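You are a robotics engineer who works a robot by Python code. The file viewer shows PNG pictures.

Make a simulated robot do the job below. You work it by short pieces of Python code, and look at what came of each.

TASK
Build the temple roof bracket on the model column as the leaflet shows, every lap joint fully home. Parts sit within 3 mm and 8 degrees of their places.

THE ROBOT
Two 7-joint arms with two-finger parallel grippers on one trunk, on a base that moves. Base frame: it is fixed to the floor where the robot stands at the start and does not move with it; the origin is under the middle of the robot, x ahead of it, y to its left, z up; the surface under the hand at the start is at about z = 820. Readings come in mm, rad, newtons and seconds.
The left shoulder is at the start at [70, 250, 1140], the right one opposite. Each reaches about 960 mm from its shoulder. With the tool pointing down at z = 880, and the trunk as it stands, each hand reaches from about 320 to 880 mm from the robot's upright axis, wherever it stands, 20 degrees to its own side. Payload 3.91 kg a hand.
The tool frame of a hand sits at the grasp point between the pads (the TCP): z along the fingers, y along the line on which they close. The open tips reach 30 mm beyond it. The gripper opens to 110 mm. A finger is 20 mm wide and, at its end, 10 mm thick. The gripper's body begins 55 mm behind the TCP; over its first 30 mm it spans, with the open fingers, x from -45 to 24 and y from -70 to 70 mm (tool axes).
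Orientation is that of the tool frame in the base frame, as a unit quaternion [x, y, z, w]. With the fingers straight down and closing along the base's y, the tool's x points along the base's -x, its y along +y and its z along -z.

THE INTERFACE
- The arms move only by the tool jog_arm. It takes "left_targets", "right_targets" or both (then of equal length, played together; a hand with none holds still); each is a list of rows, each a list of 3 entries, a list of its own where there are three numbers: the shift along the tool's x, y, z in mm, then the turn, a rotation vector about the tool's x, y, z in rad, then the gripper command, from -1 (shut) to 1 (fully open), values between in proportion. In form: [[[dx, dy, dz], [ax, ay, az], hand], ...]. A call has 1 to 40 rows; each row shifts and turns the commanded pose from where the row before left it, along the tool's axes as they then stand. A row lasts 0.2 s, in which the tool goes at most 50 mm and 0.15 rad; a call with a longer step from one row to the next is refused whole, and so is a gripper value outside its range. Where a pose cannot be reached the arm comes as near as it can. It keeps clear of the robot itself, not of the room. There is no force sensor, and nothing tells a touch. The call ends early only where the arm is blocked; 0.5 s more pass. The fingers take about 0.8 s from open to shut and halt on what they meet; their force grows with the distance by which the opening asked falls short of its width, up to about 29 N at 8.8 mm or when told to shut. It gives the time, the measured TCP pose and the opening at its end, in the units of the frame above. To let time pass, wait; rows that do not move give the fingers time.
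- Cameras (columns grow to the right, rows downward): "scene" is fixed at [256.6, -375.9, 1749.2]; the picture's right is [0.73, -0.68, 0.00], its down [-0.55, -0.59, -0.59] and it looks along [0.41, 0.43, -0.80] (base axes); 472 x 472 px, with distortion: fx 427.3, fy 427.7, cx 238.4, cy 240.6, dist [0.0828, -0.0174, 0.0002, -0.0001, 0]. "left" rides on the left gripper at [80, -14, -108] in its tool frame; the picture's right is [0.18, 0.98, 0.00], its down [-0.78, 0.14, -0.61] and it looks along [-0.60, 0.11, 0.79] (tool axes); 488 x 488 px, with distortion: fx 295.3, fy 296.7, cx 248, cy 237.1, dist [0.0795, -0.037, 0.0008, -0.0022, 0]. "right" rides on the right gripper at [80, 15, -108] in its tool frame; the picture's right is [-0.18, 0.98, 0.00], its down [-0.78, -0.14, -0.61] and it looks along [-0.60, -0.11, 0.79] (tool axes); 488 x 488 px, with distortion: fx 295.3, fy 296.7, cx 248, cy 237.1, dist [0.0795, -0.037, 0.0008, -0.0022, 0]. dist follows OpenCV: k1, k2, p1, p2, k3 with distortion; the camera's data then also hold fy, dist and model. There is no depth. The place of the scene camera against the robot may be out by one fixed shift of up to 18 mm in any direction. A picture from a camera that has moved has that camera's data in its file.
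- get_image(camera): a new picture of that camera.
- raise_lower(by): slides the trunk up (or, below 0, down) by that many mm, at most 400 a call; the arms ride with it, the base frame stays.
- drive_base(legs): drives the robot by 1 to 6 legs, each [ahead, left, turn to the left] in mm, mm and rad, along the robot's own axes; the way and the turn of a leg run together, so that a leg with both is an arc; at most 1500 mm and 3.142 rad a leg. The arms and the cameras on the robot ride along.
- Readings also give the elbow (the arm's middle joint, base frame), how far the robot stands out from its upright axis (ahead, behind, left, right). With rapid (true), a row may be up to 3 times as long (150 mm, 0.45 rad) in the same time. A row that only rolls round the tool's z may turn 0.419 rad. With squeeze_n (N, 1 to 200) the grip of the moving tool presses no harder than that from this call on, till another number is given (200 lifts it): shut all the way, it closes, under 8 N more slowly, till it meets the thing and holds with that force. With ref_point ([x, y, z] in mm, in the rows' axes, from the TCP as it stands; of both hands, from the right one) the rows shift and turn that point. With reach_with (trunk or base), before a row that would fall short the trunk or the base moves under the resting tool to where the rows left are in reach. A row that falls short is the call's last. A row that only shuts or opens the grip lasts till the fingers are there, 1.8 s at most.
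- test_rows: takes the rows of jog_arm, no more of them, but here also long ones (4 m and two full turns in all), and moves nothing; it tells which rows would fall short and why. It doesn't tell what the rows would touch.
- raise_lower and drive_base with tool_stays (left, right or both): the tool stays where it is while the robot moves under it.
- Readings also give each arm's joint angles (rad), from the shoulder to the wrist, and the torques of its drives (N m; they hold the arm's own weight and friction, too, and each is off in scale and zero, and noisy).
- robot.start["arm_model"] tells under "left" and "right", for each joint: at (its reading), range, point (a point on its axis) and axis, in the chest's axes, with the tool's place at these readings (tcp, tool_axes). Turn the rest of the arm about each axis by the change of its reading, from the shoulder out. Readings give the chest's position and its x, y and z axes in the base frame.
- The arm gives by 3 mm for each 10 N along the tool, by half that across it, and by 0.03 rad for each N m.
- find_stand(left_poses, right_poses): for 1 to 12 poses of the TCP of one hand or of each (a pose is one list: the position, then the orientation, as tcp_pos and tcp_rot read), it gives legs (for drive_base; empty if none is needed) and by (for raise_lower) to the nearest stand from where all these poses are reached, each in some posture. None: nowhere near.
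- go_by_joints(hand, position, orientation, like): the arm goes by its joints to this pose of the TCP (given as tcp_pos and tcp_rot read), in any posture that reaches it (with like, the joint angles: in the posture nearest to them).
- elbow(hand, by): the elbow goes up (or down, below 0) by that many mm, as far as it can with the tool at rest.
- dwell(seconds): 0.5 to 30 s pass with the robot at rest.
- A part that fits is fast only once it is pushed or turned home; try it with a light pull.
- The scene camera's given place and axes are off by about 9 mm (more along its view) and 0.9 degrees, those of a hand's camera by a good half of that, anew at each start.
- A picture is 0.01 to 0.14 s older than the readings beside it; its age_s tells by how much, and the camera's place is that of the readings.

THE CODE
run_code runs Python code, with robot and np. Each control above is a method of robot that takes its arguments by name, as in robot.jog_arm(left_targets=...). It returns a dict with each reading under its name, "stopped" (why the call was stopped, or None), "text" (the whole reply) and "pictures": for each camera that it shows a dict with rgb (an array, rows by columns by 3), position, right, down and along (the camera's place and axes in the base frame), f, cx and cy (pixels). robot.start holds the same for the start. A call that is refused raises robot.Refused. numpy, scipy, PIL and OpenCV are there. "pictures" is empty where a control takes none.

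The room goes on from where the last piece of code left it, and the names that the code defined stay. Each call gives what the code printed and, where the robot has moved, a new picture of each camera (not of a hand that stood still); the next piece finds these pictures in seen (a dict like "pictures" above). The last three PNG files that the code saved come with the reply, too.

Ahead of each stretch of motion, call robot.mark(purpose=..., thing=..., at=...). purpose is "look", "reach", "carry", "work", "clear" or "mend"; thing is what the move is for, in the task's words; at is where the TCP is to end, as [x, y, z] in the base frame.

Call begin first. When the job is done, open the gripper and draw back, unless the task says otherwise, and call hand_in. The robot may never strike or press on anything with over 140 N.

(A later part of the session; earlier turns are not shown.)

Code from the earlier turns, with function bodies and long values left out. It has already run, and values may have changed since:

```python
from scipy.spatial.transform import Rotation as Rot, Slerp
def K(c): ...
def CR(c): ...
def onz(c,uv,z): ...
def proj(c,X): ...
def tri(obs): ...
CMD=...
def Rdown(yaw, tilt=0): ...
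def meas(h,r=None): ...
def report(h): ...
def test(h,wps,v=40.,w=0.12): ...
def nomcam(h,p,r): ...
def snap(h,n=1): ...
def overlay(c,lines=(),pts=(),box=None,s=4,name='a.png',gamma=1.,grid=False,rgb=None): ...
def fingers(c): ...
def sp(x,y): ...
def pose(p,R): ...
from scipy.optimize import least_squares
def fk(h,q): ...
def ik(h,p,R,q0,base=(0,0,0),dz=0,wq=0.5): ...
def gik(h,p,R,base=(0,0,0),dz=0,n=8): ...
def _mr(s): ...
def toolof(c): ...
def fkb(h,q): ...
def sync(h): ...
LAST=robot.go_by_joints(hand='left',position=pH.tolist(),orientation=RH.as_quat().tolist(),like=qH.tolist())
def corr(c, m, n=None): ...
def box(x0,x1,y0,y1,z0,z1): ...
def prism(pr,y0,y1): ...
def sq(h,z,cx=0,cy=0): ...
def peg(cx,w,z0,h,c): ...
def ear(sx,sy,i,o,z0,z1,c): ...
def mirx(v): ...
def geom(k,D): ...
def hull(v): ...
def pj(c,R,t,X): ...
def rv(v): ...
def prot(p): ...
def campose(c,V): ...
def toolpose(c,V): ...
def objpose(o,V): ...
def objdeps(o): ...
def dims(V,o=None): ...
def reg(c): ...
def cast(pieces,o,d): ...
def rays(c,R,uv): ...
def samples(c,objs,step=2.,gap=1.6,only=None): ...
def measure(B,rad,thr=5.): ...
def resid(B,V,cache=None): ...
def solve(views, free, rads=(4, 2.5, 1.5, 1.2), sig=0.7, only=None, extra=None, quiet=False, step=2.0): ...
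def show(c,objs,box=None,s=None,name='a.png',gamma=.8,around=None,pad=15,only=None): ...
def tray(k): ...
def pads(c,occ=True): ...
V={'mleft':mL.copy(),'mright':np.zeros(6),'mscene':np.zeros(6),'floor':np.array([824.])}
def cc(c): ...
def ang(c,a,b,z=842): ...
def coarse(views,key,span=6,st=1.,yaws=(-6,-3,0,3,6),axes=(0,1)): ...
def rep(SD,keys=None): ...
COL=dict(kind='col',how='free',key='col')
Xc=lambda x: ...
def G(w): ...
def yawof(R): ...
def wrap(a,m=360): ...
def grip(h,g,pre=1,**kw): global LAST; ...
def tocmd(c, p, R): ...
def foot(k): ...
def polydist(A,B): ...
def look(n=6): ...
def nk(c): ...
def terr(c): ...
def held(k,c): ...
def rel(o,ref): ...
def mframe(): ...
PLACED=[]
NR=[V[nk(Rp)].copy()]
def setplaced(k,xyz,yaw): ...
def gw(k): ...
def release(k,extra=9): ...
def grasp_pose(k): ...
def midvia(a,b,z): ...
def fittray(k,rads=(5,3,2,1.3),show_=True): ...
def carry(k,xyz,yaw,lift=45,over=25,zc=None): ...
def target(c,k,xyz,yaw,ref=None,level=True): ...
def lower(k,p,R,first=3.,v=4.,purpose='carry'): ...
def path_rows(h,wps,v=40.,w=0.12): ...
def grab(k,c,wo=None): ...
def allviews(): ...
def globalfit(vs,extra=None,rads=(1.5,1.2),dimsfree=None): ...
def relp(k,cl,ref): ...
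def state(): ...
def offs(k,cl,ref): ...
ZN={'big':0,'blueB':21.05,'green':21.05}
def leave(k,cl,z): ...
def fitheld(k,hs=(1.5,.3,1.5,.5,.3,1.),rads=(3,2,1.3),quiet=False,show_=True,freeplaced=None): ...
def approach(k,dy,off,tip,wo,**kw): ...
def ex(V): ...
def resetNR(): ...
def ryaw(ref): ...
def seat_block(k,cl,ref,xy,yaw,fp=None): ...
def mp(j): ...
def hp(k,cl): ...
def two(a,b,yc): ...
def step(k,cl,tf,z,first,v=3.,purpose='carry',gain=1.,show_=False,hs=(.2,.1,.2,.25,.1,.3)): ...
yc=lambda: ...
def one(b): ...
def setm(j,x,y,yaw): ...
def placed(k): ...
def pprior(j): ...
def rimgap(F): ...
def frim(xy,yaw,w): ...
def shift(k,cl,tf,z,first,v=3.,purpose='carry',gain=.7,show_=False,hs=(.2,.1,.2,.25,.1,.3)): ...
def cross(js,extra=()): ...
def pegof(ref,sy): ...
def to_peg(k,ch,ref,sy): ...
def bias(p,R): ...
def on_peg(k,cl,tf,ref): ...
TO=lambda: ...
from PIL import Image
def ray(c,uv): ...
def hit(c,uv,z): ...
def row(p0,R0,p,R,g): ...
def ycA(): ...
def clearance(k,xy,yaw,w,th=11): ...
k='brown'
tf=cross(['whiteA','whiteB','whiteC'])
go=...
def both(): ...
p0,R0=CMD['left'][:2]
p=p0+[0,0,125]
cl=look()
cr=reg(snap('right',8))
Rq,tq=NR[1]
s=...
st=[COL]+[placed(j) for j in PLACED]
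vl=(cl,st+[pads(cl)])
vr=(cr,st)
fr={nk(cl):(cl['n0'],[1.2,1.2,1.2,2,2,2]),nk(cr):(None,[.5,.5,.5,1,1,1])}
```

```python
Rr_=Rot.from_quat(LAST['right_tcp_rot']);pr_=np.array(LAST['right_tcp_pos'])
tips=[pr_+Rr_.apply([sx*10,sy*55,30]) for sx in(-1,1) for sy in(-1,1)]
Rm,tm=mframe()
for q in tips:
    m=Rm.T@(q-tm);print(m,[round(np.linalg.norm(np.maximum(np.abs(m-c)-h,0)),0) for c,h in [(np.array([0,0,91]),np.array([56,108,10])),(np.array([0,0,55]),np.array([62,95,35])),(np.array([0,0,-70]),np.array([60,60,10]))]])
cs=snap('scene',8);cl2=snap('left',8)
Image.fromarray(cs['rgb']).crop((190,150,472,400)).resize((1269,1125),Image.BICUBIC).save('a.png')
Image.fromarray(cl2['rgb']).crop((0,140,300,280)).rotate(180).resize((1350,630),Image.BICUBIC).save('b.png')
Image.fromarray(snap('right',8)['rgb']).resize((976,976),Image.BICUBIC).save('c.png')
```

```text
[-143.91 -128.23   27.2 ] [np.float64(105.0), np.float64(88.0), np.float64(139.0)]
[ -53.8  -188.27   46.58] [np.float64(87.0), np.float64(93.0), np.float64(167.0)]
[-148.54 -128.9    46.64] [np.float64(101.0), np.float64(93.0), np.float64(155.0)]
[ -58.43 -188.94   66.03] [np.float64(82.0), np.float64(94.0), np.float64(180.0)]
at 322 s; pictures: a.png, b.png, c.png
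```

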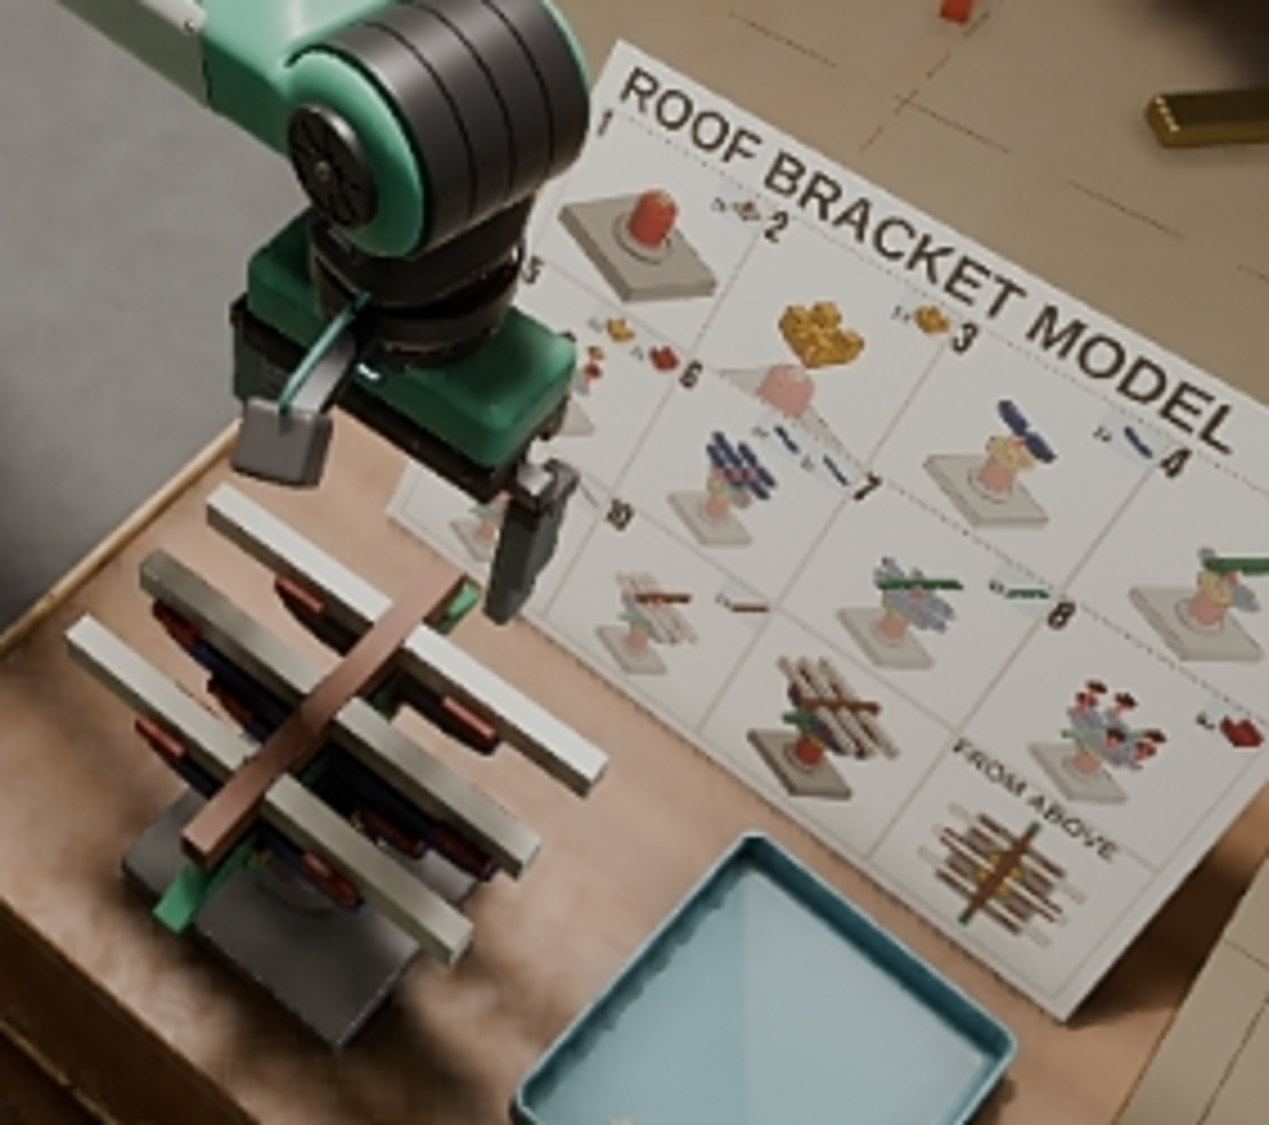

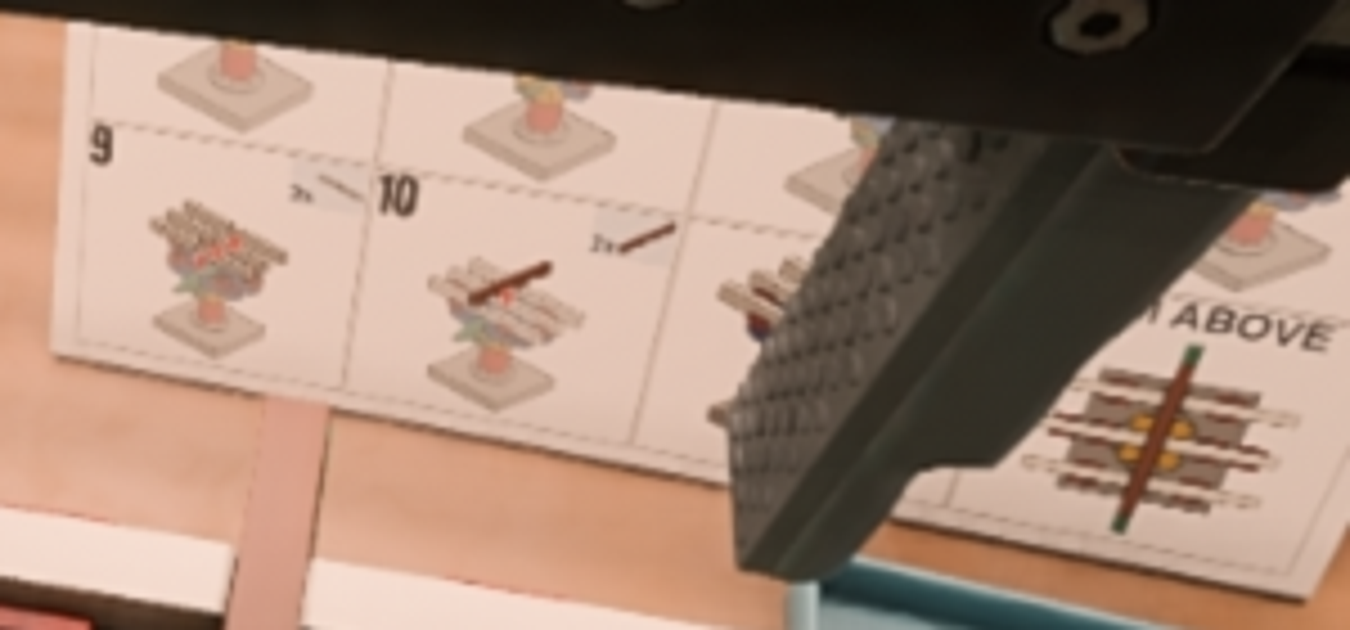

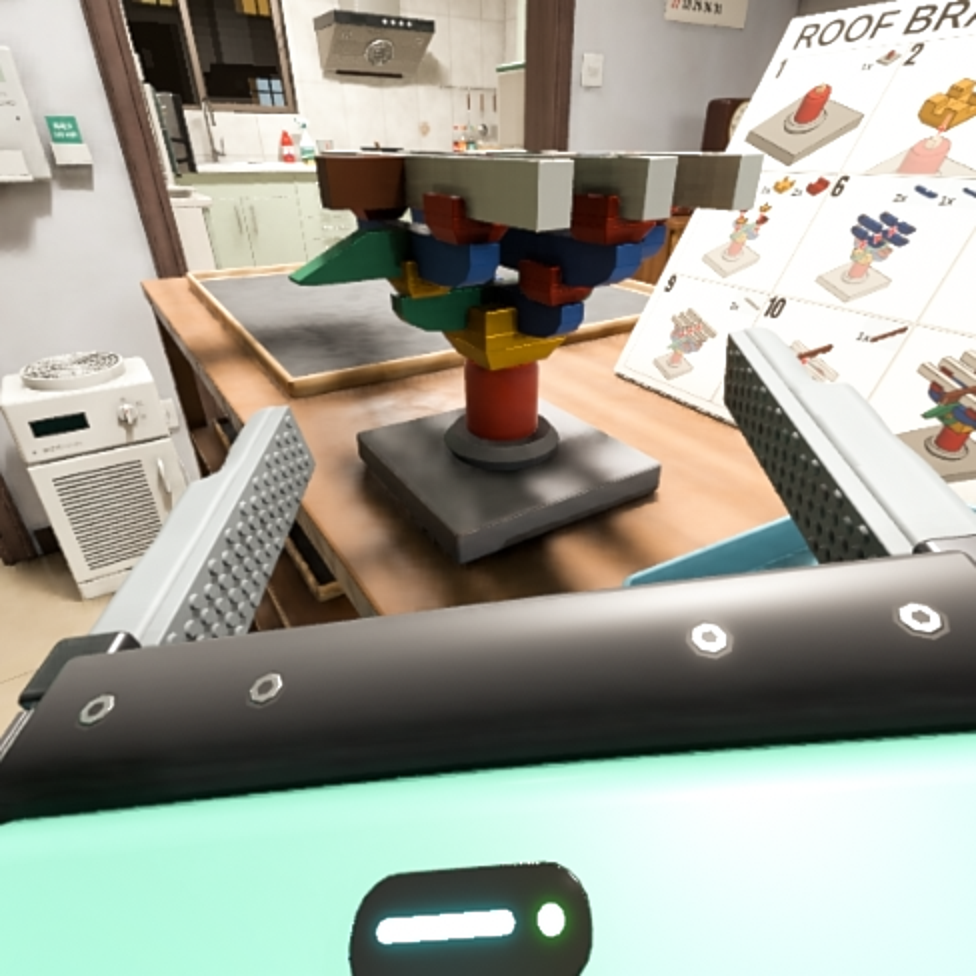

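Request:
hand_in()

```text
Handed in.
```

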